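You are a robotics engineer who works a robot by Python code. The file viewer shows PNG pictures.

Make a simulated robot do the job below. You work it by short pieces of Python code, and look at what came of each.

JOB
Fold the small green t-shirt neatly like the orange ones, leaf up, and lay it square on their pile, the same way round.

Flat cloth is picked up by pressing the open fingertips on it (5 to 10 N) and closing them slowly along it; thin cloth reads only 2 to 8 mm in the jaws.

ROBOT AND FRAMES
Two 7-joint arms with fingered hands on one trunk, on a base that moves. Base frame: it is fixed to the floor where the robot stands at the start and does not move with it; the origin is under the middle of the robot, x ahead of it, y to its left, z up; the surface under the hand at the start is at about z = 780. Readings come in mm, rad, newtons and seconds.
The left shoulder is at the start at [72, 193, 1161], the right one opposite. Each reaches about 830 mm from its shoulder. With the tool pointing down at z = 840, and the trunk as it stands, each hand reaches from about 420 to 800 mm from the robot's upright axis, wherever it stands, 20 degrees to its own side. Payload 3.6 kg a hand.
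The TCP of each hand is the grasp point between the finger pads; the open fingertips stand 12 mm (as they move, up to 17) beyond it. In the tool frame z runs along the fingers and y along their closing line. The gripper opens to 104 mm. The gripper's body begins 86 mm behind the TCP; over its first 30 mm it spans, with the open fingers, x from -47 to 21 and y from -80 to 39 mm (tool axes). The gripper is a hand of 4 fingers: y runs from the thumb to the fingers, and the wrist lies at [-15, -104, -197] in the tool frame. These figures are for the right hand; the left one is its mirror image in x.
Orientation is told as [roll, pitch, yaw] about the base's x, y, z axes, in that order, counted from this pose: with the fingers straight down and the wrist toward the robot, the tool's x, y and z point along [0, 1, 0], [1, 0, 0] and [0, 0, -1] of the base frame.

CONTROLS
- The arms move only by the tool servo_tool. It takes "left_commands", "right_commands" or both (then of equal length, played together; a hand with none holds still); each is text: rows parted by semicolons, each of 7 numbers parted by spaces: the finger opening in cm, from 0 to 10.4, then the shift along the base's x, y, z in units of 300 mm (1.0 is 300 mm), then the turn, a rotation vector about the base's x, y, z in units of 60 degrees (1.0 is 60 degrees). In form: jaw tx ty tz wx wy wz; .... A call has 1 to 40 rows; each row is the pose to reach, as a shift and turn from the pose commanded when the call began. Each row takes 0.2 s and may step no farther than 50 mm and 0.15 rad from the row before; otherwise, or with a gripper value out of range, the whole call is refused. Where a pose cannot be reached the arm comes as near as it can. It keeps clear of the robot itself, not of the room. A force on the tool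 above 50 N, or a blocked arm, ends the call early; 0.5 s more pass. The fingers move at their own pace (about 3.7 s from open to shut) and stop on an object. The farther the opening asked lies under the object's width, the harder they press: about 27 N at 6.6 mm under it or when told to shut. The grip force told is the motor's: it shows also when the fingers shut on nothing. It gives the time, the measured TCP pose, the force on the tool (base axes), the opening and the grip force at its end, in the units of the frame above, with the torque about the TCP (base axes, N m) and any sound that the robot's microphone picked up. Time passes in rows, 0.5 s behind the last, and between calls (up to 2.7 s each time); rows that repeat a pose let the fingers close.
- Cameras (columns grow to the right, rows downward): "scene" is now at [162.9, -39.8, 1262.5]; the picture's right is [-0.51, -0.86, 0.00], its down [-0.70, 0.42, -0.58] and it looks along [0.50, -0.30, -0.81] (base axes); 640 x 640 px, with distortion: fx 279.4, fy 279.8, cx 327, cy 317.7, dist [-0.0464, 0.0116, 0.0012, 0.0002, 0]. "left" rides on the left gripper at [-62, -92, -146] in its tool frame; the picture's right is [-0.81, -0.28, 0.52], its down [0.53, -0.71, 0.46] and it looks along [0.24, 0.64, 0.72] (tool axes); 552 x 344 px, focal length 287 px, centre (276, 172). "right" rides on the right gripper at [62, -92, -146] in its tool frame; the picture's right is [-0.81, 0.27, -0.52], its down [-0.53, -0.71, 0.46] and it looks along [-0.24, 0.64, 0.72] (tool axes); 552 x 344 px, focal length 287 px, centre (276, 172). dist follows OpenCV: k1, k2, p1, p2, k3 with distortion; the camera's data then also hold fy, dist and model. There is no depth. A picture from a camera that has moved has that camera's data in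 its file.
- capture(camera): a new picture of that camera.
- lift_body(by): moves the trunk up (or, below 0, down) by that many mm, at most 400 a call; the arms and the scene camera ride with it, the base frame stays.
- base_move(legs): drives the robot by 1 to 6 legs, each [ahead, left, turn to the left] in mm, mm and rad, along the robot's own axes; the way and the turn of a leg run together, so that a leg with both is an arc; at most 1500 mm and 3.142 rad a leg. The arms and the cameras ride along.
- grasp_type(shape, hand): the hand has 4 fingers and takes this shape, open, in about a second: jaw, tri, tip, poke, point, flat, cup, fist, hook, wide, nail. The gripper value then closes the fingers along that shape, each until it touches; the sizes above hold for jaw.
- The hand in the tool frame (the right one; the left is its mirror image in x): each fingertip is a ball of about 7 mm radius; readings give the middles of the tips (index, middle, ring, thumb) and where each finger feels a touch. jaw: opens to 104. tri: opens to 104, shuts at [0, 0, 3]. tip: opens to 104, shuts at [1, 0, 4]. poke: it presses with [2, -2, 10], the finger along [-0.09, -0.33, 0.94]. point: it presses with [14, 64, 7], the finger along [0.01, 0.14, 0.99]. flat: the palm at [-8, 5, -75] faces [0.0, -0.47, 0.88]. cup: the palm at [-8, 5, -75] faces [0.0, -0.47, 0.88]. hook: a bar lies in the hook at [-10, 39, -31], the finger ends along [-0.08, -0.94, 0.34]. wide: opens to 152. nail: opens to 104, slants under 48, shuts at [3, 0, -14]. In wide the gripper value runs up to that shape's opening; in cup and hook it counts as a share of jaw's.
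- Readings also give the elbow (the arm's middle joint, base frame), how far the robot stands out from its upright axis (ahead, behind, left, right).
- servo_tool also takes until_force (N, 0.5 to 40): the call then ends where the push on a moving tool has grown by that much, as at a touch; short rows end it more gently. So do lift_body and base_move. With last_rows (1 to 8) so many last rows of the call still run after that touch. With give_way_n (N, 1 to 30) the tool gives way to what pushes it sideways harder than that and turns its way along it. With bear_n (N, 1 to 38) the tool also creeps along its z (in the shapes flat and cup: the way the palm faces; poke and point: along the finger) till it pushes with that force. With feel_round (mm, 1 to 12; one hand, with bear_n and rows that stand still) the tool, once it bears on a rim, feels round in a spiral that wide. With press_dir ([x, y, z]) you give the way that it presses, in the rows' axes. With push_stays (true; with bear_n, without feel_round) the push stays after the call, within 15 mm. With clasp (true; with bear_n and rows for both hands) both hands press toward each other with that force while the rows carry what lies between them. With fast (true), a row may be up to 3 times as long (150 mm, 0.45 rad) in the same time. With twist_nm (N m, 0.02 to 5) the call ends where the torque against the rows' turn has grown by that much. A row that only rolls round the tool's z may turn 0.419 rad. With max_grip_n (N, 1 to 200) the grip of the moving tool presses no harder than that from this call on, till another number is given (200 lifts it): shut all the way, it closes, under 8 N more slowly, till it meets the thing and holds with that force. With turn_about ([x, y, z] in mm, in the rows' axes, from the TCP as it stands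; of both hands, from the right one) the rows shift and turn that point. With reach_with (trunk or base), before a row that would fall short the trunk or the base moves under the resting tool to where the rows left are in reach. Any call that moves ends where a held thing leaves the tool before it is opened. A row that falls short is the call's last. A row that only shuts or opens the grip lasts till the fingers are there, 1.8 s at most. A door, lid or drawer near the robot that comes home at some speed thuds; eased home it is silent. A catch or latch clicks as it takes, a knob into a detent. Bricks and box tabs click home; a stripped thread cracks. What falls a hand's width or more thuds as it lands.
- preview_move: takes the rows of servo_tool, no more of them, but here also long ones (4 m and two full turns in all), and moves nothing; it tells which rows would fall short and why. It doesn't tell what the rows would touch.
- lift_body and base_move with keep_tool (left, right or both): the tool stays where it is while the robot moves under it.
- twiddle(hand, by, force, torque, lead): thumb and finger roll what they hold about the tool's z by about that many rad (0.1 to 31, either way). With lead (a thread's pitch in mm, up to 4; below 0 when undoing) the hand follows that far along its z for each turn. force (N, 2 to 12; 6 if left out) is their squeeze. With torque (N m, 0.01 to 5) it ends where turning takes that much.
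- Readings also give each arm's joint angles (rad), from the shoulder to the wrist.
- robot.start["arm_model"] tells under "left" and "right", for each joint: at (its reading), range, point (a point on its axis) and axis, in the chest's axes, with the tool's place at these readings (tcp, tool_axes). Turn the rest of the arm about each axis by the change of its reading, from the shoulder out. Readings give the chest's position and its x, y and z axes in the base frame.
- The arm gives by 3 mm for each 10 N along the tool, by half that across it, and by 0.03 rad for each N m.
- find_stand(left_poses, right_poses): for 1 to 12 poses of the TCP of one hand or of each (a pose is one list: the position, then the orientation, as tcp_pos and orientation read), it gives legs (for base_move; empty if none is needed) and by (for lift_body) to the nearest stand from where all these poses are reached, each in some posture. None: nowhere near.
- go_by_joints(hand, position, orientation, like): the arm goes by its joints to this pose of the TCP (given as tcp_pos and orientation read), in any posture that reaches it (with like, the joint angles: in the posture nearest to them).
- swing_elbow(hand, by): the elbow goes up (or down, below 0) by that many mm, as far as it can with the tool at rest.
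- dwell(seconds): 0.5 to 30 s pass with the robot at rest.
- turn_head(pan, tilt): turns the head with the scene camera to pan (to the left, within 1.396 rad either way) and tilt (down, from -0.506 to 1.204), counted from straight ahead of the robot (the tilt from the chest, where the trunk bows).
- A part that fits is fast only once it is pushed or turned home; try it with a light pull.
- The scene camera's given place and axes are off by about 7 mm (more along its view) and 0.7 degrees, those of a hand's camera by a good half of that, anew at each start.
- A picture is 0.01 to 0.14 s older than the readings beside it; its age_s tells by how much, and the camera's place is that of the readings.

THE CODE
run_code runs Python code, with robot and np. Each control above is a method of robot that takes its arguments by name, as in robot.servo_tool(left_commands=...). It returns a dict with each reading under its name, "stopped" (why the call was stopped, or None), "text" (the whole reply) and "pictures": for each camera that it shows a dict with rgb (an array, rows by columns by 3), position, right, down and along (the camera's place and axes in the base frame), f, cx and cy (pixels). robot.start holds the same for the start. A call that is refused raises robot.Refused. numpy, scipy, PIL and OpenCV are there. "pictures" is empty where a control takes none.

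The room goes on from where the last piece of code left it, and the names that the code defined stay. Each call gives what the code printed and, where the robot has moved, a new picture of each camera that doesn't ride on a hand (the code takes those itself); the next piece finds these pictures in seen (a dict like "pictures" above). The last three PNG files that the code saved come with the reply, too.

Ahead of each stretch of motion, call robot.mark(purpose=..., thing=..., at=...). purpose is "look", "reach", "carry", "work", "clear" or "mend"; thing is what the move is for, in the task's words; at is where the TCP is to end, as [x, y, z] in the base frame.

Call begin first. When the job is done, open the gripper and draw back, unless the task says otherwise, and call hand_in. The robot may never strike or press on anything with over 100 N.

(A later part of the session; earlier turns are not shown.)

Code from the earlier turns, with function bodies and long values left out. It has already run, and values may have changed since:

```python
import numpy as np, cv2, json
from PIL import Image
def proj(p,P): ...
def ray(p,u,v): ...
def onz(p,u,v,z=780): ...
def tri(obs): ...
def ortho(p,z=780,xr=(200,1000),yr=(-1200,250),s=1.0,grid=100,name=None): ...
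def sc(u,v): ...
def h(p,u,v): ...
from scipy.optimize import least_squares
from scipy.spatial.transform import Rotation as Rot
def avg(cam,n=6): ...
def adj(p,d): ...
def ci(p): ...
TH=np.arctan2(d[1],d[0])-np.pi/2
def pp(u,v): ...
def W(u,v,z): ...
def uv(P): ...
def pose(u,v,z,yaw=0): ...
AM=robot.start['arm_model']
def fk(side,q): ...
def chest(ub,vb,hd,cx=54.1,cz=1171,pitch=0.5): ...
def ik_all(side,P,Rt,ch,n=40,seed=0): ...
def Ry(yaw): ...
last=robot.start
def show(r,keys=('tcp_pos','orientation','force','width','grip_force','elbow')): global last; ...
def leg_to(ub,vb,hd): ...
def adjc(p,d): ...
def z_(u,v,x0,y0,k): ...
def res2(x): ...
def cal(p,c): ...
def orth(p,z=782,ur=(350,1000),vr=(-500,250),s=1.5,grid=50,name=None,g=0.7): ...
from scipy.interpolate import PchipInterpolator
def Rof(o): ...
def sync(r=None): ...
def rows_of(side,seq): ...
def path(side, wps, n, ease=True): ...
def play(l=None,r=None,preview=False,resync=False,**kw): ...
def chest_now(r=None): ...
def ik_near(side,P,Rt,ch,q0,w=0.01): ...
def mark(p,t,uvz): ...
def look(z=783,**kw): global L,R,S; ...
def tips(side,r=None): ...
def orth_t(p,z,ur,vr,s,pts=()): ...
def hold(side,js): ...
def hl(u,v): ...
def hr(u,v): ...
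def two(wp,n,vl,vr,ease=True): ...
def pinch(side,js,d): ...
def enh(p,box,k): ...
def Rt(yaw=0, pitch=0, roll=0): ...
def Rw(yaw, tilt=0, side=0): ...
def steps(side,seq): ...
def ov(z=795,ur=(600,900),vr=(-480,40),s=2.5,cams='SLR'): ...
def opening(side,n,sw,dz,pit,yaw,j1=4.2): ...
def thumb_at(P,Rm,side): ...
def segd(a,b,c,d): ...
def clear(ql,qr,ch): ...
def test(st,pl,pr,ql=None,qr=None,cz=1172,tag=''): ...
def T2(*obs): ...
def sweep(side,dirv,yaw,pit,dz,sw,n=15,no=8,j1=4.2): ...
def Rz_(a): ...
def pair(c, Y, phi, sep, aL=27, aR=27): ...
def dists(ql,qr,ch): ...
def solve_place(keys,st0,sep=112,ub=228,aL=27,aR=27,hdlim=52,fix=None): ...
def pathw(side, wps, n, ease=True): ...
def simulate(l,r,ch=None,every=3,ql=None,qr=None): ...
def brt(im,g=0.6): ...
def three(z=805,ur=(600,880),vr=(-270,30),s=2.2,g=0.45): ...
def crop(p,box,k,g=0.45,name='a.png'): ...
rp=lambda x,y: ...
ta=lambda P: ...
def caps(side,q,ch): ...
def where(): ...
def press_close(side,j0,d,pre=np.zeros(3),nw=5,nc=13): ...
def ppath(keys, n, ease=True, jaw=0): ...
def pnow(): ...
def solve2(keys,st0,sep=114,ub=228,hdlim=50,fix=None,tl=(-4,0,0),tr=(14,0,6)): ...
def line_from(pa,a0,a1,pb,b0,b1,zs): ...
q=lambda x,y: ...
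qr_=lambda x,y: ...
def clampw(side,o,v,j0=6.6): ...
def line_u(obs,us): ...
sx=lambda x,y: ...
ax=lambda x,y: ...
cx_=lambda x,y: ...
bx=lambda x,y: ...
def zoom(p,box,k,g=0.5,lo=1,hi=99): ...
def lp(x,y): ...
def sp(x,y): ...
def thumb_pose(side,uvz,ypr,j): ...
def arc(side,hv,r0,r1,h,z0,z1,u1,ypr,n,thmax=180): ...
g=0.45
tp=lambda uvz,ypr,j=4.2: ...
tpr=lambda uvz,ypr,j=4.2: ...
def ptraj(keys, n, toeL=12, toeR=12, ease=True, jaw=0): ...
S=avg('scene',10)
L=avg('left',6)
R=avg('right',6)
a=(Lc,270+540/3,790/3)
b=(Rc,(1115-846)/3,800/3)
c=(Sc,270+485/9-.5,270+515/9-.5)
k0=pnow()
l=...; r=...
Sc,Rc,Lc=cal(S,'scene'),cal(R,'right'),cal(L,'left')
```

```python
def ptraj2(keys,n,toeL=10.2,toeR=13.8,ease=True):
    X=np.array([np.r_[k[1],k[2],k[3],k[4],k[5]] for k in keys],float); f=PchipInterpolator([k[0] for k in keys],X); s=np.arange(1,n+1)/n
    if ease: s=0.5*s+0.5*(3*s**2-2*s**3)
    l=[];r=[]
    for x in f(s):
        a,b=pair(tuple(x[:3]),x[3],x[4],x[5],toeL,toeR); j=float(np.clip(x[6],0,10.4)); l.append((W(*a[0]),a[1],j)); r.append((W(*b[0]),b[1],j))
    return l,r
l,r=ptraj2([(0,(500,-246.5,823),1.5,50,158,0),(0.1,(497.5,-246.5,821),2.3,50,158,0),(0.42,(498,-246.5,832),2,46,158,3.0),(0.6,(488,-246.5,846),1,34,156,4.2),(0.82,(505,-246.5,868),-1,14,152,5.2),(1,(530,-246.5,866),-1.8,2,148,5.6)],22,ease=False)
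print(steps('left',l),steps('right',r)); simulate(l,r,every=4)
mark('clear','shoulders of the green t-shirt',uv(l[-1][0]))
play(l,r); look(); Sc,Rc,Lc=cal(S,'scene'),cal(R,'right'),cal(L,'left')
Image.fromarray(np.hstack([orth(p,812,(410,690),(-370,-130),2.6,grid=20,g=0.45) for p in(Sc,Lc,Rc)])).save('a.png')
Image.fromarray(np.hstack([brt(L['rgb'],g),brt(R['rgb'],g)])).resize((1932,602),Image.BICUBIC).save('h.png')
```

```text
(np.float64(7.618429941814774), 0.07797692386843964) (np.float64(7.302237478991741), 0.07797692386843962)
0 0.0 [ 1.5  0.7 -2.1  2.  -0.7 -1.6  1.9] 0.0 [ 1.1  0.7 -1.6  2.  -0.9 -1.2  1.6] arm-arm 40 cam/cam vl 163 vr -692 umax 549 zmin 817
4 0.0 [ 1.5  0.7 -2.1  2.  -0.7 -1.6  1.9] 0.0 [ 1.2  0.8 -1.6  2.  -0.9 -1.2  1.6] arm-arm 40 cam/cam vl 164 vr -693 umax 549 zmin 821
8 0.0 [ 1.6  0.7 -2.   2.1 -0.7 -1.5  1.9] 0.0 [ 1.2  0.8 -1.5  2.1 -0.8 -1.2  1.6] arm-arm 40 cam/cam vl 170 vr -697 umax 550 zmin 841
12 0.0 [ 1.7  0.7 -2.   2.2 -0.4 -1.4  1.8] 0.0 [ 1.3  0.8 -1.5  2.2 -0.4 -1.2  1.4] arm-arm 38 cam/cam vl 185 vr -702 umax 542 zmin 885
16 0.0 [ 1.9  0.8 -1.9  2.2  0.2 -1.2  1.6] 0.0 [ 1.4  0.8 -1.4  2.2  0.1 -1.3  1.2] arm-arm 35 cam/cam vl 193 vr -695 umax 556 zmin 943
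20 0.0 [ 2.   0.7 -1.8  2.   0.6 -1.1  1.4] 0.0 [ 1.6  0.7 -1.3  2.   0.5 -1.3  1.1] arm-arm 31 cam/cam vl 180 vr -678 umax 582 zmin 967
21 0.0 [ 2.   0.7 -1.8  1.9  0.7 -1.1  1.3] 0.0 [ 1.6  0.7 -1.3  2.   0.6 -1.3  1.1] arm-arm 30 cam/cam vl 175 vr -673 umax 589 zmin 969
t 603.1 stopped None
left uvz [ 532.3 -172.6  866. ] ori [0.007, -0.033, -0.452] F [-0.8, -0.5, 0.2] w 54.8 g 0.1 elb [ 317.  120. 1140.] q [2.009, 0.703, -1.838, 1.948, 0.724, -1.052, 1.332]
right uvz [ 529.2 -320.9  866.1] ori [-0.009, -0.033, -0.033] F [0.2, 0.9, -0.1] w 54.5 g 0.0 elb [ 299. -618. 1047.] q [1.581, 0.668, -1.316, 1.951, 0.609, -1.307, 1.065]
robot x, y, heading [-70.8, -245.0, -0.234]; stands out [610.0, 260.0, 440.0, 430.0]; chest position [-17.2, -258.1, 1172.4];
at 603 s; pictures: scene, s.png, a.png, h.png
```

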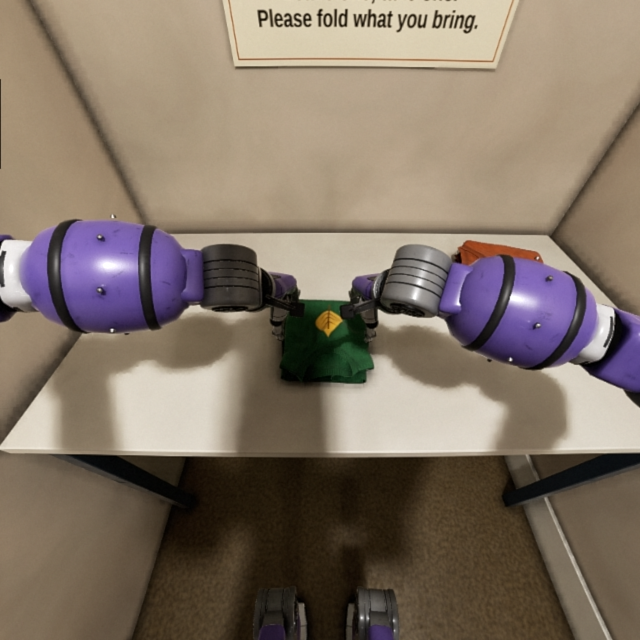

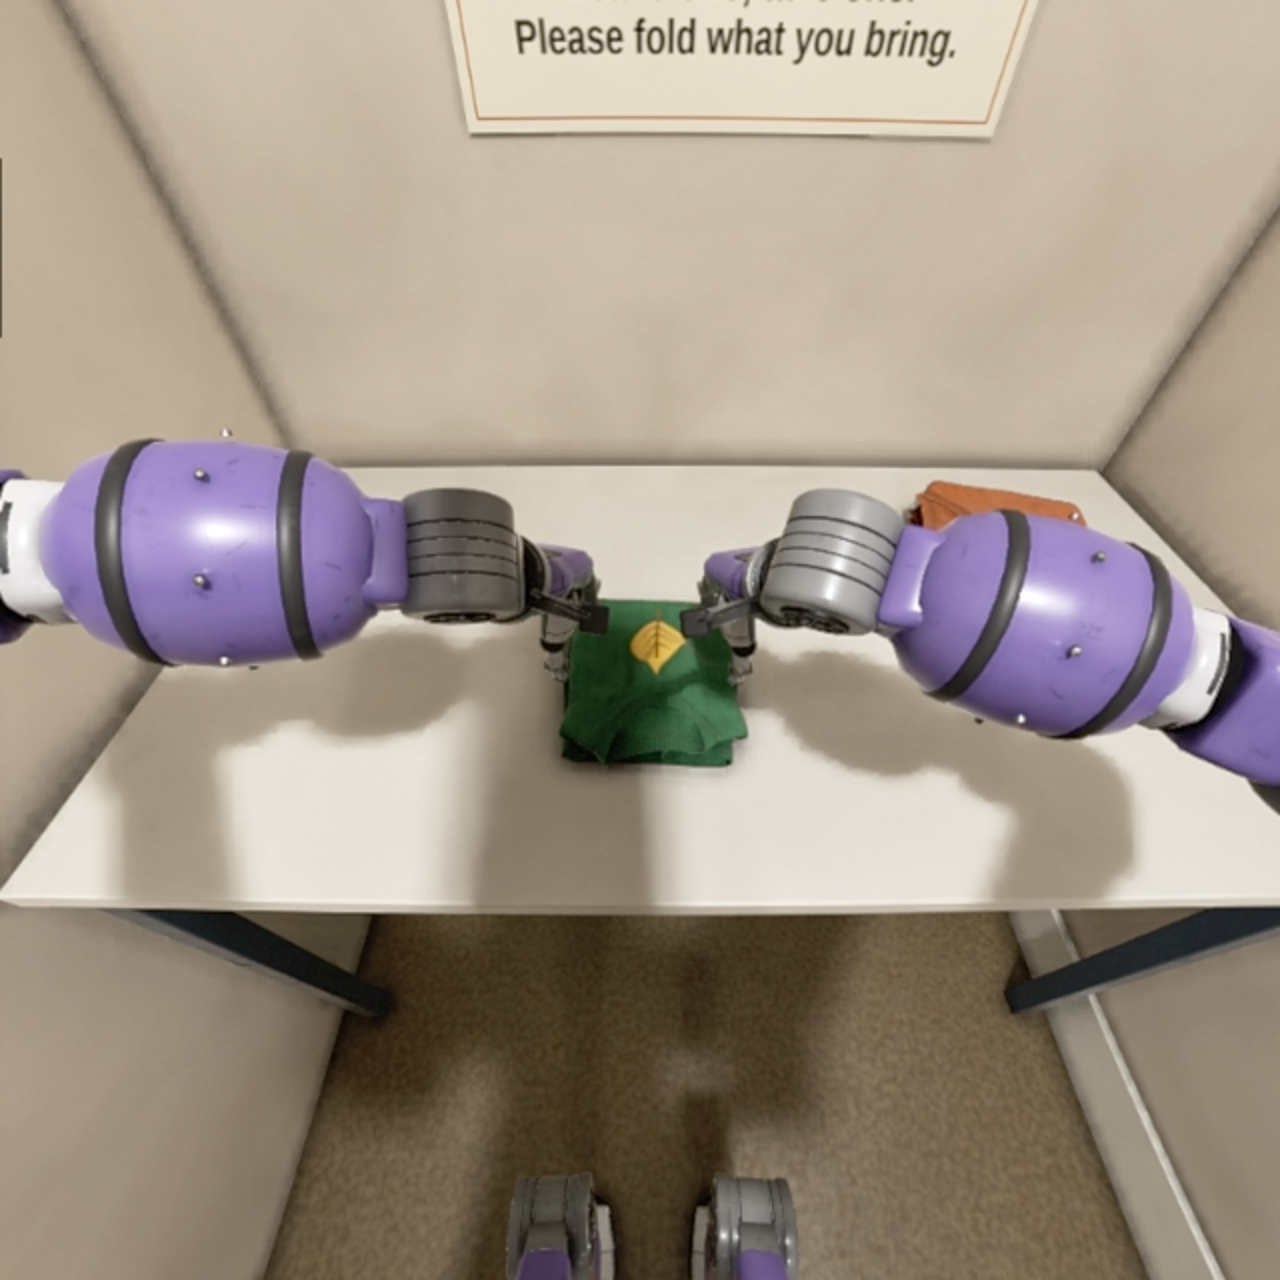

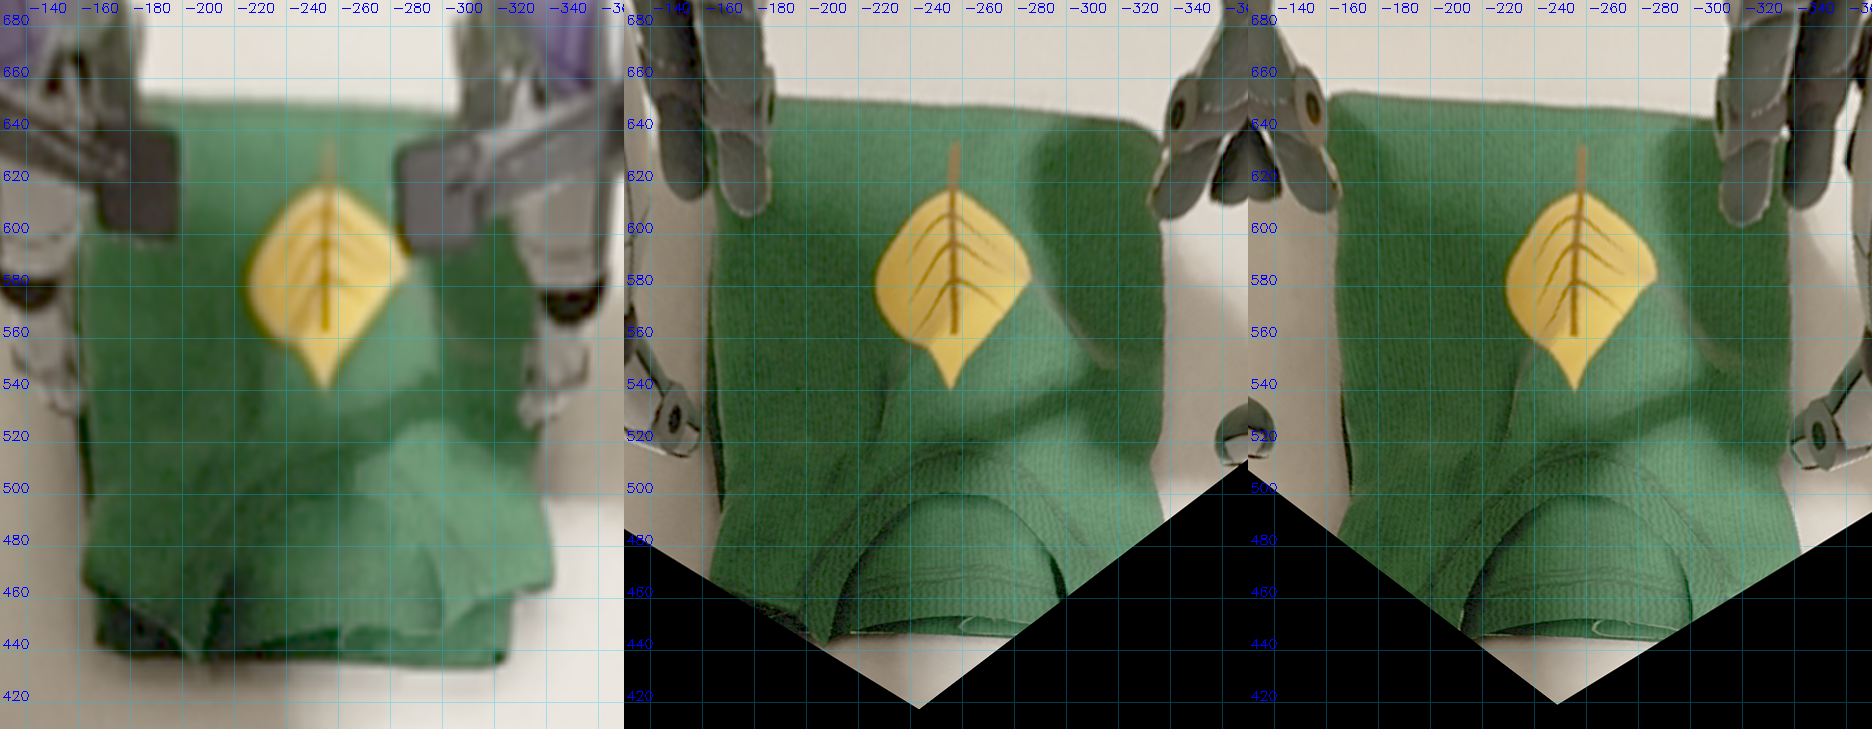

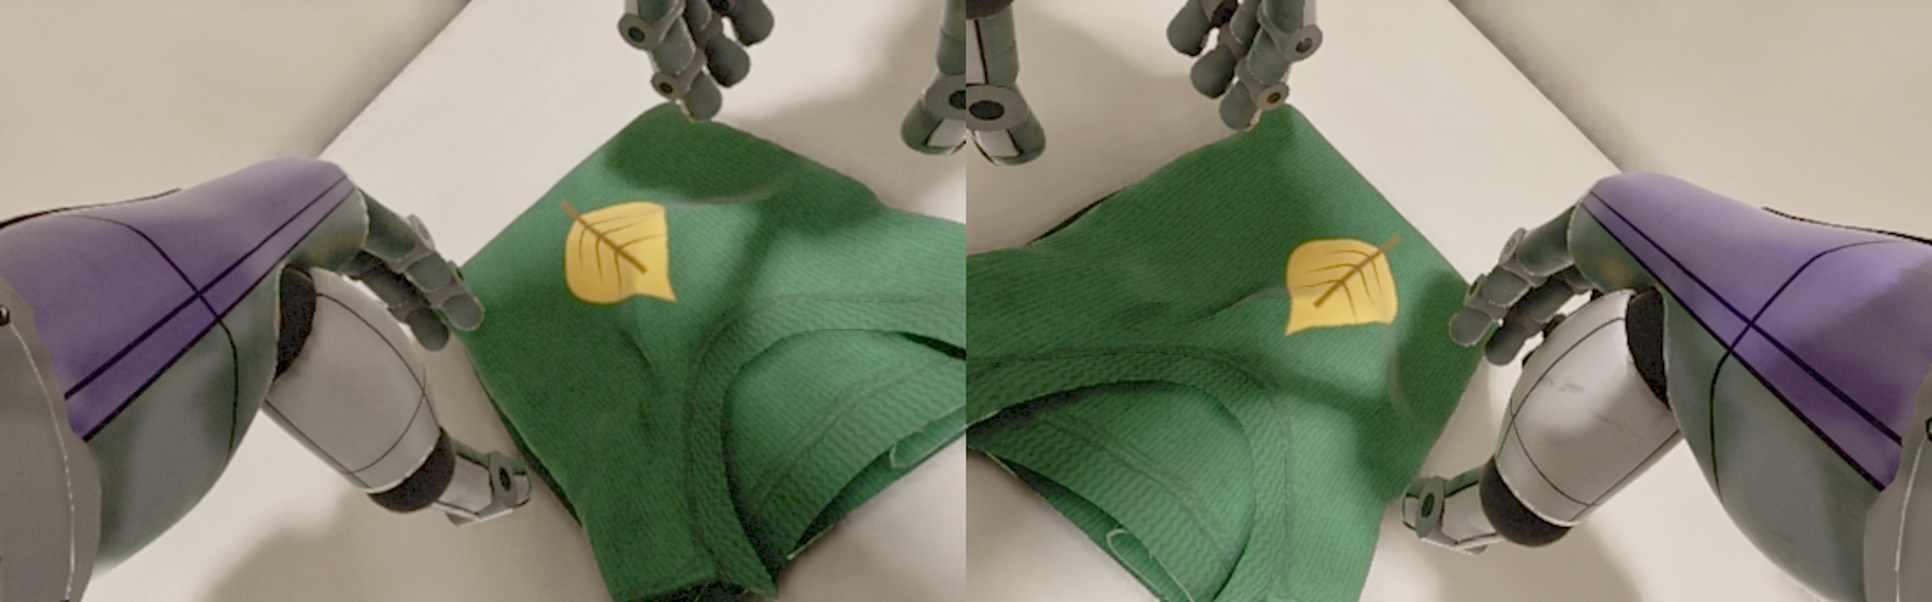

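```python
f_=np.array([np.cos(np.radians(-105.5)),np.sin(np.radians(-105.5))]); lf_=np.array([-f_[1],f_[0]])
FE=np.array([741,-812.5])
def grips(back,z,tl,tr,dphi,sep=122,Y=-105.5,pit=56):
    c=FE-f_*back; B=Rot.from_euler('z',TH+np.radians(Y)).as_matrix(); Pm=Rot.from_euler('y',-np.radians(dphi)).as_matrix(); Bi=Rot.from_euler('z',-TH).as_matrix()
    return ((*(c+lf_*sep/2),z),B@Pm@Bi@Rt(tl,pit,0)),((*(c-lf_*sep/2),z),B@Pm@Bi@Rt(tr,pit,0))
QL=np.array([1.4,0.3,-1.2,1.0,1.5,-0.8,-1.0]); QR=np.array([1.0,0.7,-1.2,2.0,-0.8,-1.2,1.5])
for st in [(228,-385,-43),(228,-420,-45),(228,-450,-50),(228,-385,-55)]:
  for tl,tr in[(-5,45),(0,35)]:
    a,b=QL,QR
    for back,z,dphi in[(10,1010,-25),(90,925,-12),(163,860,0),(225,862,0)]:
        pl,pr=grips(back,z,tl,tr,dphi); a,b=test(st,pl,pr,a,b,tag=f'{tl},{tr} b{back}')
    print()
```

```text
-5,45 b10 (228, -385, -43) L 0.0 [ 1.8  0.3 -0.8  0.6  1.9 -1.2 -1.2] [ 681. -442. 1105.] R 0.0 [ 1.3  0.1 -1.   1.8 -0.5 -1.7  1.3] [ 325. -732.  957.] arm-arm 71 fing/fing vl -245 vr -841 umax 941 zmin 902
-5,45 b90 (228, -385, -43) L 0.0 [ 1.5  0.4 -0.6  0.6  2.1 -1.2 -1.5] [ 681. -379. 1027.] R 0.0 [ 1.2 -0.1 -1.3  1.5 -0.8 -1.7  1.5] [ 338. -681.  936.] arm-arm 57 fore/cam vl -245 vr -761 umax 968 zmin 881
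-5,45 b163 (228, -385, -43) L 0.104 [ 1.5  0.4 -0.4  0.2  2.3 -1.5 -2. ] [ 677. -382. 1021.] R 0.0 [ 1.2 -0.3 -1.5  1.1 -1.  -1.7  1.7] [ 363. -606.  936.] arm-arm 60 fore/fore vl -245 vr -687 umax 977 zmin 829
-5,45 b225 (228, -385, -43) L 0.099 [ 1.4  0.5 -0.4  0.2  2.2 -1.6 -2. ] [ 686. -352. 1022.] R 0.169 [ 1.2 -0.4 -1.6  1.  -0.9 -1.7  1.7] [ 376. -583.  947.] arm-arm 57 fore/fore vl -245 vr -638 umax 994 zmin 836

0,35 b10 (228, -385, -43) L 0.0 [ 1.7  0.4 -0.8  0.8  1.9 -1.  -1. ] [ 690. -414. 1084.] R 0.0 [ 1.3 -0.1 -0.9  1.7 -0.6 -1.8  1.3] [ 355. -708.  968.] arm-arm 56 fore/cam vl -245 vr -841 umax 923 zmin 913
0,35 b90 (228, -385, -43) L 0.0 [ 1.4  0.5 -0.5  0.9  2.1 -1.1 -1.4] [ 677. -352. 1006.] R 0.0 [ 1.2 -0.2 -1.2  1.4 -0.8 -1.8  1.5] [ 364. -652.  948.] arm-arm 37 fore/cam vl -245 vr -760 umax 950 zmin 893
0,35 b163 (228, -385, -43) L 0.001 [ 1.4  0.4 -0.4  0.3  2.3 -1.4 -1.9] [ 671. -365. 1002.] R 0.11 [ 1.3 -0.4 -1.6  0.9 -0.8 -1.8  1.8] [ 388. -594.  961.] arm-arm 32 fore/fore vl -245 vr -691 umax 972 zmin 829
0,35 b225 (228, -385, -43) L 0.0 [ 1.3  0.5 -0.3  0.4  2.3 -1.5 -1.9] [ 678. -331. 1001.] R 0.422 [ 1.2 -0.4 -1.6  1.  -0.9 -1.8  1.7] [ 379. -586.  950.] arm-arm 40 fore/fore vl -245 vr -645 umax 989 zmin 831

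-5,45 b10 (228, -420, -45) L 0.0 [ 1.7  0.5 -0.8  0.9  1.9 -1.1 -1.1] [ 702. -427. 1078.] R 0.0 [ 1.3 -0.  -1.   1.8 -0.6 -1.7  1.3] [ 332. -740.  952.] arm-arm 71 fing/fing vl -286 vr -841 umax 941 zmin 897
-5,45 b90 (228, -420, -45) L 0.0 [ 1.4  0.6 -0.5  0.9  2.2 -1.2 -1.5] [ 686. -370. 1009.] R 0.0 [ 1.2 -0.2 -1.3  1.5 -0.9 -1.7  1.5] [ 342. -688.  935.] arm-arm 59 fore/cam vl -286 vr -761 umax 968 zmin 880
-5,45 b163 (228, -420, -45) L 0.016 [ 1.4  0.5 -0.4  0.2  2.3 -1.6 -2. ] [ 684. -403. 1018.] R 0.044 [ 1.2 -0.4 -1.6  1.  -0.9 -1.7  1.7] [ 368. -622.  945.] arm-arm 57 fore/fore vl -286 vr -689 umax 988 zmin 830
-5,45 b225 (228, -420, -45) L 0.038 [ 1.4  0.6 -0.4  0.2  2.3 -1.7 -2. ] [ 691. -373. 1020.] R 0.368 [ 1.1 -0.4 -1.6  1.1 -1.  -1.7  1.6] [ 357. -611.  934.] arm-arm 69 fore/fore vl -286 vr -666 umax 1002 zmin 834

0,35 b10 (228, -420, -45) L 0.0 [ 1.6  0.6 -0.8  1.1  1.9 -1.  -1. ] [ 705. -407. 1069.] R 0.0 [ 1.3 -0.2 -1.   1.6 -0.7 -1.9  1.3] [ 360. -716.  966.] arm-arm 64 fore/cam vl -286 vr -841 umax 923 zmin 911
0,35 b90 (228, -420, -45) L 0.0 [ 1.3  0.7 -0.5  1.   2.1 -1.1 -1.4] [ 680. -348.  996.] R 0.0 [ 1.2 -0.3 -1.3  1.3 -0.9 -1.8  1.5] [ 367. -658.  950.] arm-arm 38 fore/cam vl -286 vr -760 umax 950 zmin 895
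0,35 b163 (228, -420, -45) L 0.0 [ 1.2  0.6 -0.3  0.6  2.3 -1.4 -1.8] [ 665. -352.  975.] R 0.297 [ 1.2 -0.4 -1.6  1.  -0.9 -1.8  1.7] [ 370. -624.  948.] arm-arm 39 fore/fore vl -286 vr -699 umax 972 zmin 829
0,35 b225 (228, -420, -45) L 0.0 [ 1.2  0.7 -0.3  0.6  2.4 -1.5 -1.8] [ 672. -326.  983.] R 0.624 [ 1.1 -0.4 -1.6  1.1 -1.  -1.8  1.6] [ 359. -612.  935.] arm-arm 52 fore/cam vl -271 vr -667 umax 989 zmin 831

-5,45 b10 (228, -450, -50) L 0.0 [ 1.6  0.8 -0.7  1.1  2.  -1.1 -1. ] [ 717. -418. 1066.] R 0.0 [ 1.2 -0.2 -1.1  1.7 -0.7 -1.7  1.3] [ 331. -738.  952.] arm-arm 71 fing/fing vl -333 vr -841 umax 941 zmin 897
-5,45 b90 (228, -450, -50) L 0.0 [ 1.2  0.8 -0.4  1.1  2.3 -1.2 -1.4] [ 691. -363. 1003.] R 0.0 [ 1.2 -0.3 -1.4  1.4 -0.9 -1.7  1.5] [ 340. -685.  940.] arm-arm 64 fore/cam vl -308 vr -761 umax 968 zmin 885
-5,45 b163 (228, -450, -50) L 0.0 [ 1.1  0.7 -0.3  0.6  2.4 -1.5 -1.9] [ 679. -378.  983.] R 0.293 [ 1.1 -0.4 -1.6  1.1 -1.  -1.6  1.6] [ 334. -645.  928.] arm-arm 63 fore/cam vl -323 vr -700 umax 990 zmin 829
-5,45 b225 (228, -450, -50) L 0.0 [ 1.2  0.8 -0.3  0.4  2.4 -1.7 -1.9] [ 689. -367.  999.] R 0.617 [ 1.  -0.4 -1.6  1.2 -1.1 -1.5  1.6] [ 320. -628.  916.] arm-arm 76 fore/cam vl -312 vr -683 umax 1007 zmin 831

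0,35 b10 (228, -450, -50) L 0.0 [ 1.5  0.8 -0.7  1.3  1.9 -1.  -0.9] [ 718. -399. 1063.] R 0.0 [ 1.3 -0.3 -1.   1.6 -0.7 -1.8  1.3] [ 358. -714.  969.] arm-arm 71 fore/cam vl -333 vr -841 umax 923 zmin 914
0,35 b90 (228, -450, -50) L 0.0 [ 1.1  0.8 -0.4  1.2  2.2 -1.  -1.4] [ 684. -343.  995.] R 0.072 [ 1.4 -0.4 -1.6  1.2 -0.6 -1.9  1.7] [ 380. -699.  991.] arm-arm 49 fore/cam vl -288 vr -764 umax 950 zmin 930
0,35 b163 (228, -450, -50) L 0.0 [ 1.   0.7 -0.2  0.8  2.4 -1.4 -1.8] [ 664. -349.  966.] R 0.549 [ 1.1 -0.4 -1.6  1.1 -1.  -1.7  1.6] [ 335. -646.  929.] arm-arm 60 fore/cam vl -294 vr -709 umax 972 zmin 829
0,35 b225 (228, -450, -50) L 0.0 [ 0.9  0.8 -0.2  0.7  2.5 -1.5 -1.8] [ 670. -328.  978.] R 0.874 [ 1.  -0.4 -1.6  1.2 -1.1 -1.6  1.6] [ 320. -628.  916.] arm-arm 71 fore/cam vl -273 vr -683 umax 989 zmin 831

-5,45 b10 (228, -385, -55) L 0.0 [ 1.6  0.7 -0.7  1.   2.  -1.1 -1. ] [ 716. -417. 1075.] R 0.0 [ 1.3 -0.2 -1.   1.6 -0.5 -1.6  1.3] [ 308. -702.  968.] arm-arm 71 fing/fing vl -285 vr -841 umax 941 zmin 913
-5,45 b90 (228, -385, -55) L 0.0 [ 1.2  0.8 -0.4  1.   2.2 -1.1 -1.5] [ 698. -355. 1007.] R 0.0 [ 1.2 -0.3 -1.4  1.3 -0.8 -1.6  1.5] [ 320. -651.  949.] arm-arm 71 fing/fing vl -285 vr -761 umax 968 zmin 894
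-5,45 b163 (228, -385, -55) L 0.0 [ 1.2  0.7 -0.3  0.5  2.4 -1.5 -1.9] [ 686. -366.  989.] R 0.2 [ 1.1 -0.4 -1.6  1.1 -1.  -1.5  1.7] [ 326. -601.  939.] arm-arm 65 fore/cam vl -285 vr -694 umax 990 zmin 829
-5,45 b225 (228, -385, -55) L 0.0 [ 1.1  0.8 -0.2  0.4  2.4 -1.6 -1.9] [ 693. -342.  997.] R 0.491 [ 1.  -0.4 -1.6  1.1 -1.1 -1.5  1.6] [ 314. -585.  926.] arm-arm 75 fore/cam vl -285 vr -645 umax 1007 zmin 831

0,35 b10 (228, -385, -55) L 0.0 [ 1.6  0.8 -0.7  1.1  1.9 -1.  -0.9] [ 719. -397. 1069.] R 0.0 [ 1.4 -0.3 -1.   1.5 -0.6 -1.7  1.3] [ 337. -678.  983.] arm-arm 72 fore/cam vl -285 vr -841 umax 923 zmin 928
0,35 b90 (228, -385, -55) L 0.0 [ 1.1  0.8 -0.4  1.1  2.2 -1.  -1.4] [ 693. -334.  997.] R 0.004 [ 1.4 -0.4 -1.5  1.1 -0.5 -1.8  1.7] [ 361. -652. 1001.] arm-arm 48 fore/cam vl -279 vr -761 umax 950 zmin 929
0,35 b163 (228, -385, -55) L 0.0 [ 1.   0.7 -0.2  0.8  2.4 -1.3 -1.8] [ 672. -333.  967.] R 0.454 [ 1.1 -0.4 -1.6  1.1 -1.  -1.6  1.7] [ 327. -603.  940.] arm-arm 61 fore/cam vl -278 vr -702 umax 972 zmin 829
0,35 b225 (228, -385, -55) L 0.0 [ 0.9  0.8 -0.1  0.7  2.5 -1.4 -1.8] [ 676. -304.  975.] R 0.746 [ 1.  -0.4 -1.6  1.2 -1.1 -1.6  1.6] [ 314. -585.  926.] arm-arm 72 fore/cam vl -249 vr -655 umax 989 zmin 831
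at 603 s; pictures: none, as the robot has not moved
```

```python
def ikm(side,P,Rm,ch,q0,m=0.12,w=0.005):
    c,Rc=ch; lo,hi=np.array(AM[side]['range']).T.copy(); lo=lo+m; hi=hi-m; lo[3]=0.5
    def f(q):
        _,t,R_=fk(side,q); return np.r_[(c+Rc@t-P)/100,Rot.from_matrix(Rc@R_@Rm.T).as_rotvec()*2,w*(q-q0)]
    s=least_squares(f,np.clip(q0,lo+1e-3,hi-1e-3),bounds=(lo,hi),max_nfev=40); return s.x,float(np.linalg.norm(s.fun[:6]))
import time; t0=time.time()
for tl,tr in[(5,50),(12,55)]:
  for st in [(225,-360,-40),(225,-400,-35),(225,-400,-45),(225,-440,-35),(225,-360,-50),(200,-400,-40)]:
    ch=chest(*st,cz=1172); a,b=QL,QR; out=[]
    for back,z,dphi in[(0,1020,-20),(175,860,0)]:
        pl,pr=grips(back,z,tl,tr,dphi); a,ea=ikm('left',W(*pl[0]),pl[1],ch,a); b,eb=ikm('right',W(*pr[0]),pr[1],ch,b); out+=[round(ea,2),round(eb,2)]
    print(tl,tr,st,out,a.round(1),b.round(1),clear(a,b,ch))
print(time.time()-t0)
```

```text
5 50 (225, -360, -40) [0.0, 0.0, 0.03, 0.0] [ 1.3  0.4 -0.4  0.5  2.3 -1.2 -1.9] [ 1.2 -0.2 -1.5  1.2 -1.  -1.6  1.6] arm-arm 57 fore/cam vl -211 vr -676 umax 953 zmin 829
5 50 (225, -400, -35) [0.0, 0.0, 0.03, 0.0] [ 1.3  0.4 -0.5  0.5  2.3 -1.3 -1.9] [ 1.1 -0.2 -1.4  1.2 -1.  -1.7  1.6] arm-arm 50 fore/cam vl -235 vr -693 umax 952 zmin 829
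5 50 (225, -400, -45) [0.0, 0.0, 0.0, 0.11] [ 1.1  0.6 -0.3  0.8  2.4 -1.2 -1.8] [ 1.2 -0.3 -1.6  1.2 -0.9 -1.6  1.7] arm-arm 60 fore/cam vl -261 vr -690 umax 957 zmin 829
5 50 (225, -440, -35) [0.0, 0.0, 0.0, 0.0] [ 1.3  0.5 -0.5  0.6  2.4 -1.3 -1.9] [ 1.1 -0.3 -1.5  1.1 -1.  -1.8  1.6] arm-arm 47 fore/cam vl -275 vr -700 umax 957 zmin 829
5 50 (225, -360, -50) [0.0, 0.0, 0.0, 0.12] [ 1.1  0.6 -0.3  0.8  2.4 -1.2 -1.8] [ 1.2 -0.3 -1.6  1.1 -0.9 -1.5  1.7] arm-arm 69 fore/cam vl -243 vr -680 umax 957 zmin 829
5 50 (200, -400, -40) [0.0, 0.0, 0.1, 0.09] [ 1.3  0.5 -0.4  0.5  2.3 -1.3 -1.9] [ 1.3 -0.3 -1.6  1.1 -0.8 -1.7  1.7] arm-arm 51 fore/cam vl -251 vr -689 umax 944 zmin 832
12 55 (225, -360, -40) [0.0, 0.0, 0.0, 0.0] [ 1.2  0.5 -0.4  0.8  2.4 -1.  -1.8] [ 1.2 -0.1 -1.4  1.3 -1.  -1.6  1.6] arm-arm 65 fore/cam vl -211 vr -686 umax 930 zmin 829
12 55 (225, -400, -35) [0.0, 0.0, 0.0, 0.0] [ 1.2  0.5 -0.5  0.8  2.4 -1.1 -1.8] [ 1.1 -0.1 -1.4  1.3 -1.  -1.7  1.6] arm-arm 58 fore/cam vl -235 vr -711 umax 930 zmin 829
12 55 (225, -400, -45) [0.0, 0.0, 0.0, 0.0] [ 1.   0.7 -0.4  1.   2.6 -1.  -1.8] [ 1.2 -0.3 -1.6  1.2 -0.9 -1.6  1.7] arm-arm 69 fore/cam vl -223 vr -699 umax 930 zmin 829
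12 55 (225, -440, -35) [0.0, 0.0, 0.0, 0.0] [ 1.1  0.6 -0.5  0.9  2.5 -1.1 -1.8] [ 1.1 -0.2 -1.5  1.3 -1.  -1.7  1.6] arm-arm 55 fore/cam vl -247 vr -720 umax 930 zmin 829
12 55 (225, -360, -50) [0.0, 0.0, 0.0, 0.0] [ 1.   0.7 -0.4  1.   2.6 -0.9 -1.9] [ 1.2 -0.3 -1.6  1.1 -0.9 -1.5  1.7] arm-arm 71 fing/fing vl -212 vr -676 umax 930 zmin 829
12 55 (200, -400, -40) [0.0, 0.0, 0.0, 0.0] [ 1.2  0.5 -0.4  0.7  2.4 -1.1 -1.8] [ 1.3 -0.3 -1.6  1.1 -0.9 -1.6  1.7] arm-arm 49 fore/cam vl -251 vr -695 umax 930 zmin 829
2.2025177478790283
at 603 s; pictures: none, as the robot has not moved
```

```python
def fpose(side,uvz,yaw,pit,j):
    Rm=Rt(yaw,pit,0); m=-2.5 if side=='right' else 2.5
    return W(*uvz)-Rm@np.array([m,7.5+5*j,3.7]),Rm,float(j)
TL,TR=8,52
def fp(side,*a): p=fpose(side,*a); return (tuple(uv(p[0])),p[1])
ql=np.array(last['left_joint angles']); qr=np.array(last['right_joint angles'])
for st,cz in [((-200,-255,0),1172),((-200,-320,0),1172),((-190,-330,10),1172),((-200,-320,0),1270)]:
    a,b=ql,qr
    for uf,zf,pit,j in[(495,803,4,8),(365,803,4,8),(326,803,56,7),(308,798,56,0.8),(400,1000,56,0.8)]:
        a,b=test(st,fp('left',(uf,-187,zf),TL,pit,j),fp('right',(uf,-308,zf),TR,pit,j),a,b,cz=cz,tag=f'{uf} {pit}')
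    print()
```

```text
495 4 (-200, -255, 0) L 0.0 [ 1.9  0.4 -1.8  1.3  0.7 -1.1  1.5] [ 166.   19. 1093.] R 0.0 [ 1.5  0.4 -1.   1.   1.3 -0.9 -0.6] [ 131. -544. 1015.] arm-arm 80 cam/cam vl 74 vr -599 umax 518 zmin 903
365 4 (-200, -255, 0) L 0.0 [ 1.8  0.5 -1.8  1.9  0.5 -1.4  1.8] [ 145.   71. 1086.] R 0.0 [ 1.2  0.7 -0.9  1.7  1.1 -1.  -0.2] [  51. -632.  983.] arm-arm 80 cam/cam vl 126 vr -687 umax 389 zmin 903
326 56 (-200, -255, 0) L 0.0 [ 1.5  0.3 -2.3  1.7 -0.5 -2.   2.3] [126.  -2. 990.] R 0.0 [ 1.   0.8 -1.3  1.5  0.6  0.6  0.2] [  -3. -655.  963.] arm-arm 85 fing/fing vl 53 vr -710 umax 356 zmin 739
308 56 (-200, -255, 0) L 0.0 [ 1.6  0.3 -2.3  1.8 -0.5 -2.   2.3] [ 132.    6. 1003.] R 0.0 [ 1.   0.8 -1.3  1.6  0.7  0.5  0.2] [ -10. -661.  966.] arm-arm 73 fing/fing vl 61 vr -716 umax 348 zmin 759
400 56 (-200, -255, 0) L 0.0 [ 2.   0.5 -2.1  2.1 -0.2 -1.8  2. ] [ 162.   54. 1141.] R 0.0 [ 1.5  0.9 -1.3  1.8  0.7  0.2  0.5] [  51. -685. 1064.] arm-arm 73 fing/fing vl 109 vr -740 umax 440 zmin 961

495 4 (-200, -320, 0) L 0.0 [ 1.9  0.5 -1.8  1.4  0.7 -1.   1.5] [ 150.    3. 1099.] R 0.0 [ 1.5  0.3 -1.   0.9  1.3 -0.9 -0.5] [ 144. -572. 1018.] arm-arm 80 cam/cam vl 58 vr -627 umax 518 zmin 903
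365 4 (-200, -320, 0) L 0.0 [ 1.8  0.7 -1.9  2.   0.5 -1.3  1.7] [ 113.   60. 1094.] R 0.0 [ 1.3  0.6 -1.   1.7  0.9 -1.  -0. ] [  76. -658.  974.] arm-arm 80 cam/cam vl 115 vr -713 umax 389 zmin 903
326 56 (-200, -320, 0) L 0.0 [ 1.5  0.5 -2.2  1.7 -0.7 -1.9  2.3] [101.   0. 992.] R 0.0 [ 1.   0.7 -1.2  1.5  0.6  0.5  0.1] [   1. -686.  936.] arm-arm 85 fing/fing vl 55 vr -741 umax 356 zmin 739
308 56 (-200, -320, 0) L 0.0 [ 1.5  0.5 -2.2  1.8 -0.7 -1.9  2.2] [ 105.   10. 1004.] R 0.0 [ 0.9  0.7 -1.2  1.6  0.7  0.4  0.1] [  -7. -689.  934.] arm-arm 73 fing/fing vl 65 vr -744 umax 348 zmin 759
400 56 (-200, -320, 0) L 0.0 [ 2.   0.7 -2.   2.1 -0.3 -1.7  1.9] [ 125.   55. 1132.] R 0.0 [ 1.4  0.8 -1.1  1.8  0.8  0.   0.3] [  69. -709. 1018.] arm-arm 73 fing/fing vl 110 vr -764 umax 440 zmin 961

495 4 (-190, -330, 10) L 0.0 [ 1.9  0.3 -1.8  1.3  0.7 -0.9  1.4] [ 130.  -13. 1092.] R 0.0 [ 1.5  0.6 -1.1  1.2  1.2 -0.8 -0.2] [ 171. -618. 1022.] arm-arm 80 cam/cam vl 42 vr -673 umax 518 zmin 903
365 4 (-190, -330, 10) L 0.0 [ 1.8  0.5 -1.8  1.9  0.5 -1.2  1.6] [  91.   54. 1087.] R 0.0 [ 1.2  0.8 -1.1  1.9  0.9 -0.9  0.2] [ 114. -688. 1002.] arm-arm 80 cam/cam vl 109 vr -743 umax 389 zmin 903
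326 56 (-190, -330, 10) L 0.0 [ 1.5  0.4 -2.3  1.7 -0.7 -1.8  2.2] [ 73.   4. 990.] R 0.0 [ 0.7  0.8 -1.   1.6  0.7  0.5 -0. ] [  13. -699.  935.] arm-arm 85 fing/fing vl 59 vr -754 umax 356 zmin 739
308 56 (-190, -330, 10) L 0.0 [ 1.6  0.4 -2.3  1.8 -0.7 -1.8  2.2] [  76.   14. 1002.] R 0.0 [ 0.7  0.8 -0.9  1.7  0.7  0.4 -0.1] [   5. -700.  932.] arm-arm 73 fing/fing vl 69 vr -755 umax 348 zmin 759
400 56 (-190, -330, 10) L 0.0 [ 2.   0.5 -2.   2.  -0.3 -1.6  2. ] [ 103.   50. 1131.] R 0.0 [ 1.   0.9 -0.7  2.   0.9 -0.1  0.1] [  74. -712.  987.] arm-arm 73 fing/fing vl 105 vr -767 umax 440 zmin 932

495 4 (-200, -320, 0) L 0.0 [ 1.7  0.4 -1.8  1.2  0.5 -0.8  1.5] [ 145.  -31. 1141.] R 0.001 [ 1.5  0.  -0.8  0.4  1.3 -0.7 -0.9] [ 139. -505. 1098.] arm-arm 80 cam/cam vl 24 vr -561 umax 518 zmin 903
365 4 (-200, -320, 0) L 0.0 [ 1.6  0.6 -1.9  1.8  0.3 -1.1  1.8] [ 106.   37. 1134.] R 0.0 [ 1.   0.4 -0.8  1.5  0.8 -0.9 -0.3] [  34. -609. 1010.] arm-arm 80 cam/cam vl 92 vr -664 umax 389 zmin 903
326 56 (-200, -320, 0) L 0.0 [ 1.3  0.3 -2.2  1.3 -0.7 -1.7  2.5] [  70.  -45. 1032.] R 0.0 [ 1.   0.4 -1.3  0.9  0.4  0.8  0.3] [   9. -618.  999.] arm-arm 85 fing/fing vl 10 vr -673 umax 356 zmin 739
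308 56 (-200, -320, 0) L 0.0 [ 1.3  0.4 -2.2  1.4 -0.7 -1.8  2.4] [  77.  -31. 1044.] R 0.0 [ 0.9  0.5 -1.2  1.1  0.5  0.7  0.2] [  -0. -633. 1001.] arm-arm 73 fing/fing vl 24 vr -688 umax 348 zmin 759
400 56 (-200, -320, 0) L 0.0 [ 1.8  0.6 -2.1  1.9 -0.5 -1.7  2.1] [ 127.   33. 1173.] R 0.0 [ 1.3  0.7 -1.2  1.6  0.6  0.2  0.4] [  58. -688. 1079.] arm-arm 73 fing/fing vl 88 vr -743 umax 440 zmin 961
at 603 s; pictures: none, as the robot has not moved
```

```python
def fpath(side,keys,n,ease=False):
    # keys: (frac, u,v,z of finger tips, yaw, pitch, jaw)
    X=np.array([k[1:] for k in keys],float); f=PchipInterpolator([k[0] for k in keys],X); s=np.arange(1,n+1)/n
    if ease: s=0.5*s+0.5*(3*s**2-2*s**3)
    return [fpose(side,tuple(x[:3]),x[3],x[4],np.clip(x[5],0,10.4)) for x in f(s)]
pl=fp('left',(495,-187,840),TL,4,8); pr=fp('right',(495,-308,840),TR,4,8)
l=pathw('left',[(0,(0,0,0),(-12,2,0.4),5.6),(0.5,(490,-180,862),(-5,3,0),7),(1,pl[0],(TL,4,0),8)],11)
r=pathw('right',[(0,(0,0,0),(12,2,-0.5),5.6),(0.5,(497,-337,862),(36,3,0),7),(1,pr[0],(TR,4,0),8)],11)
print(steps('left',l),steps('right',r)); a,b=simulate(l,r,every=2)
for st in[(-110,-295,3),(-215,-335,6)]: a,b=test(st,pl,pr,a,b)
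for uf,zf,pit,j in[(495,803,4,8),(365,803,4,8),(326,803,56,7),(308,798,56,0.8)]:
    a,b=test(st,fp('left',(uf,-187,zf),TL,pit,j),fp('right',(uf,-308,zf),TR,pit,j),a,b,tag=f'{uf} {pit}')
```

```text
(np.float64(10.380363283140456), 0.04677923895436657) (np.float64(8.426831604035865), 0.08641977607190822)
0 0.0 [ 2.   0.7 -1.8  2.   0.7 -1.1  1.4] 0.0 [ 1.6  0.7 -1.3  2.   0.6 -1.3  1. ] arm-arm 38 cam/cam vl 176 vr -681 umax 584 zmin 969
2 0.0 [ 2.   0.7 -1.8  2.   0.7 -1.1  1.4] 0.0 [ 1.6  0.8 -1.3  2.   0.7 -1.1  0.9] arm-arm 59 cam/cam vl 177 vr -699 umax 572 zmin 967
4 0.0 [ 2.   0.7 -1.8  2.1  0.6 -1.2  1.5] 0.0 [ 1.6  0.8 -1.3  2.   0.8 -1.   0.7] arm-arm 78 cam/cam vl 174 vr -717 umax 558 zmin 964
6 0.0 [ 1.9  0.7 -1.8  2.2  0.6 -1.4  1.7] 0.0 [ 1.6  0.9 -1.4  2.   0.9 -0.9  0.5] arm-arm 86 cam/cam vl 166 vr -729 umax 543 zmin 959
8 0.0 [ 1.9  0.6 -1.8  2.2  0.5 -1.5  1.8] 0.0 [ 1.6  0.9 -1.4  2.   1.  -0.8  0.3] arm-arm 85 cam/cam vl 152 vr -737 umax 528 zmin 949
10 0.0 [ 1.9  0.6 -1.8  2.2  0.5 -1.6  1.9] 0.0 [ 1.6  1.  -1.4  2.   1.  -0.8  0.2] arm-arm 80 cam/cam vl 139 vr -740 umax 519 zmin 940
 (-110, -295, 3) L 0.0 [ 1.9  0.6 -1.8  1.8  0.6 -1.3  1.6] [ 218.   57. 1111.] R 0.0 [ 1.6  0.7 -1.4  1.6  1.2 -0.8  0. ] [ 211. -660. 1064.] arm-arm 80 cam/cam vl 112 vr -715 umax 519 zmin 940
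 (-215, -335, 6) L 0.0 [ 1.9  0.4 -1.8  1.3  0.8 -1.   1.3] [ 120.  -14. 1110.] R 0.0 [ 1.7  0.5 -1.3  1.1  1.4 -0.8 -0.3] [ 161. -602. 1062.] arm-arm 80 cam/cam vl 41 vr -657 umax 519 zmin 940
495 4 (-215, -335, 6) L 0.0 [ 1.8  0.4 -1.8  1.2  0.7 -0.9  1.3] [ 119.  -23. 1090.] R 0.0 [ 1.6  0.4 -1.3  1.   1.5 -0.7 -0.4] [ 158. -591. 1045.] arm-arm 80 cam/cam vl 32 vr -646 umax 519 zmin 903
365 4 (-215, -335, 6) L 0.0 [ 1.8  0.6 -1.8  1.9  0.5 -1.2  1.6] [  78.   48. 1085.] R 0.0 [ 1.4  0.7 -1.2  1.7  1.  -0.8  0.2] [ 103. -679. 1017.] arm-arm 80 cam/cam vl 103 vr -734 umax 389 zmin 903
326 56 (-215, -335, 6) L 0.0 [ 1.5  0.4 -2.2  1.7 -0.7 -1.7  2.3] [ 59.   2. 991.] R 0.0 [ 0.9  0.7 -1.2  1.5  0.8  0.5  0. ] [  12. -694.  941.] arm-arm 85 fing/fing vl 57 vr -749 umax 356 zmin 739
308 56 (-215, -335, 6) L 0.0 [ 1.5  0.5 -2.2  1.8 -0.7 -1.7  2.2] [  61.   12. 1003.] R 0.0 [ 0.9  0.7 -1.1  1.6  0.8  0.4 -0.1] [   5. -696.  938.] arm-arm 73 fing/fing vl 67 vr -751 umax 348 zmin 759
at 603 s; pictures: none, as the robot has not moved
```

```python
mark('reach','folded green t-shirt',pl[0])
play(l,r)
res=robot.base_move(legs=[leg_to(-215,-335,6)],keep_tool='both'); show(res); sync(res); where()
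look(); Sc,Rc,Lc=cal(S,'scene'),cal(R,'right'),cal(L,'left')
Image.fromarray(np.hstack([orth(p,805,(400,680),(-370,-130),2.6,grid=20,g=0.45) for p in(Sc,Lc,Rc)])).save('a.png')
Image.fromarray(np.hstack([brt(L['rgb'],g),brt(R['rgb'],g)])).resize((1932,602),Image.BICUBIC).save('h.png'); print(tips('left').round(),tips('right').round())
```

```text
t 605.8 stopped None
left uvz [ 448.4 -195.7  840.6] ori [-0.002, -0.066, -0.101] F [-1.3, -0.5, 0.1] w 81.8 g 0.0 elb [ 332.   84. 1100.] q [1.862, 0.571, -1.847, 2.185, 0.513, -1.569, 1.892]
right uvz [ 464.7 -344.6  840.5] ori [0.0, -0.068, 0.665] F [-0.1, 0.5, -0.4] w 79.2 g 0.2 elb [ 244. -684. 1070.] q [1.566, 0.956, -1.415, 2.032, 1.04, -0.766, 0.243]
robot x, y, heading [-70.9, -245.0, -0.234]; stands out [540.0, 260.0, 400.0, 500.0]; chest position [-17.4, -257.9, 1173.6]; 
t 610.9 stopped None
left uvz [ 450.8 -198.4  840.3] ori [0.0, -0.065, -0.11] F [-1.3, -0.7, -0.4] w 81.8 g 0.0 elb [ 125.  -14. 1112.] q [1.911, 0.389, -1.763, 1.292, 0.789, -0.969, 1.281]
right uvz [ 466.5 -346.4  839.8] ori [0.005, -0.07, 0.662] F [-0.3, 0.7, 0.0] w 79.2 g 0.1 elb [ 162. -601. 1066.] q [1.702, 0.449, -1.321, 1.033, 1.48, -0.791, -0.354]
robot x, y, heading [-287.1, -272.8, -0.151]; stands out [740.0, 260.0, 360.0, 380.0]; chest position [-232.9, -279.8, 1173.9]; 
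base [-213. -334.    0.] 5.2
[[ 499. -198.  839.]
 [ 496. -181.  840.]
 [ 494. -165.  844.]
 [ 404. -205.  834.]] [[ 490. -306.  839.]
 [ 505. -317.  839.]
 [ 517. -327.  843.]
 [ 437. -384.  833.]]
at 611 s; pictures: scene, s.png, a.png, h.png
```

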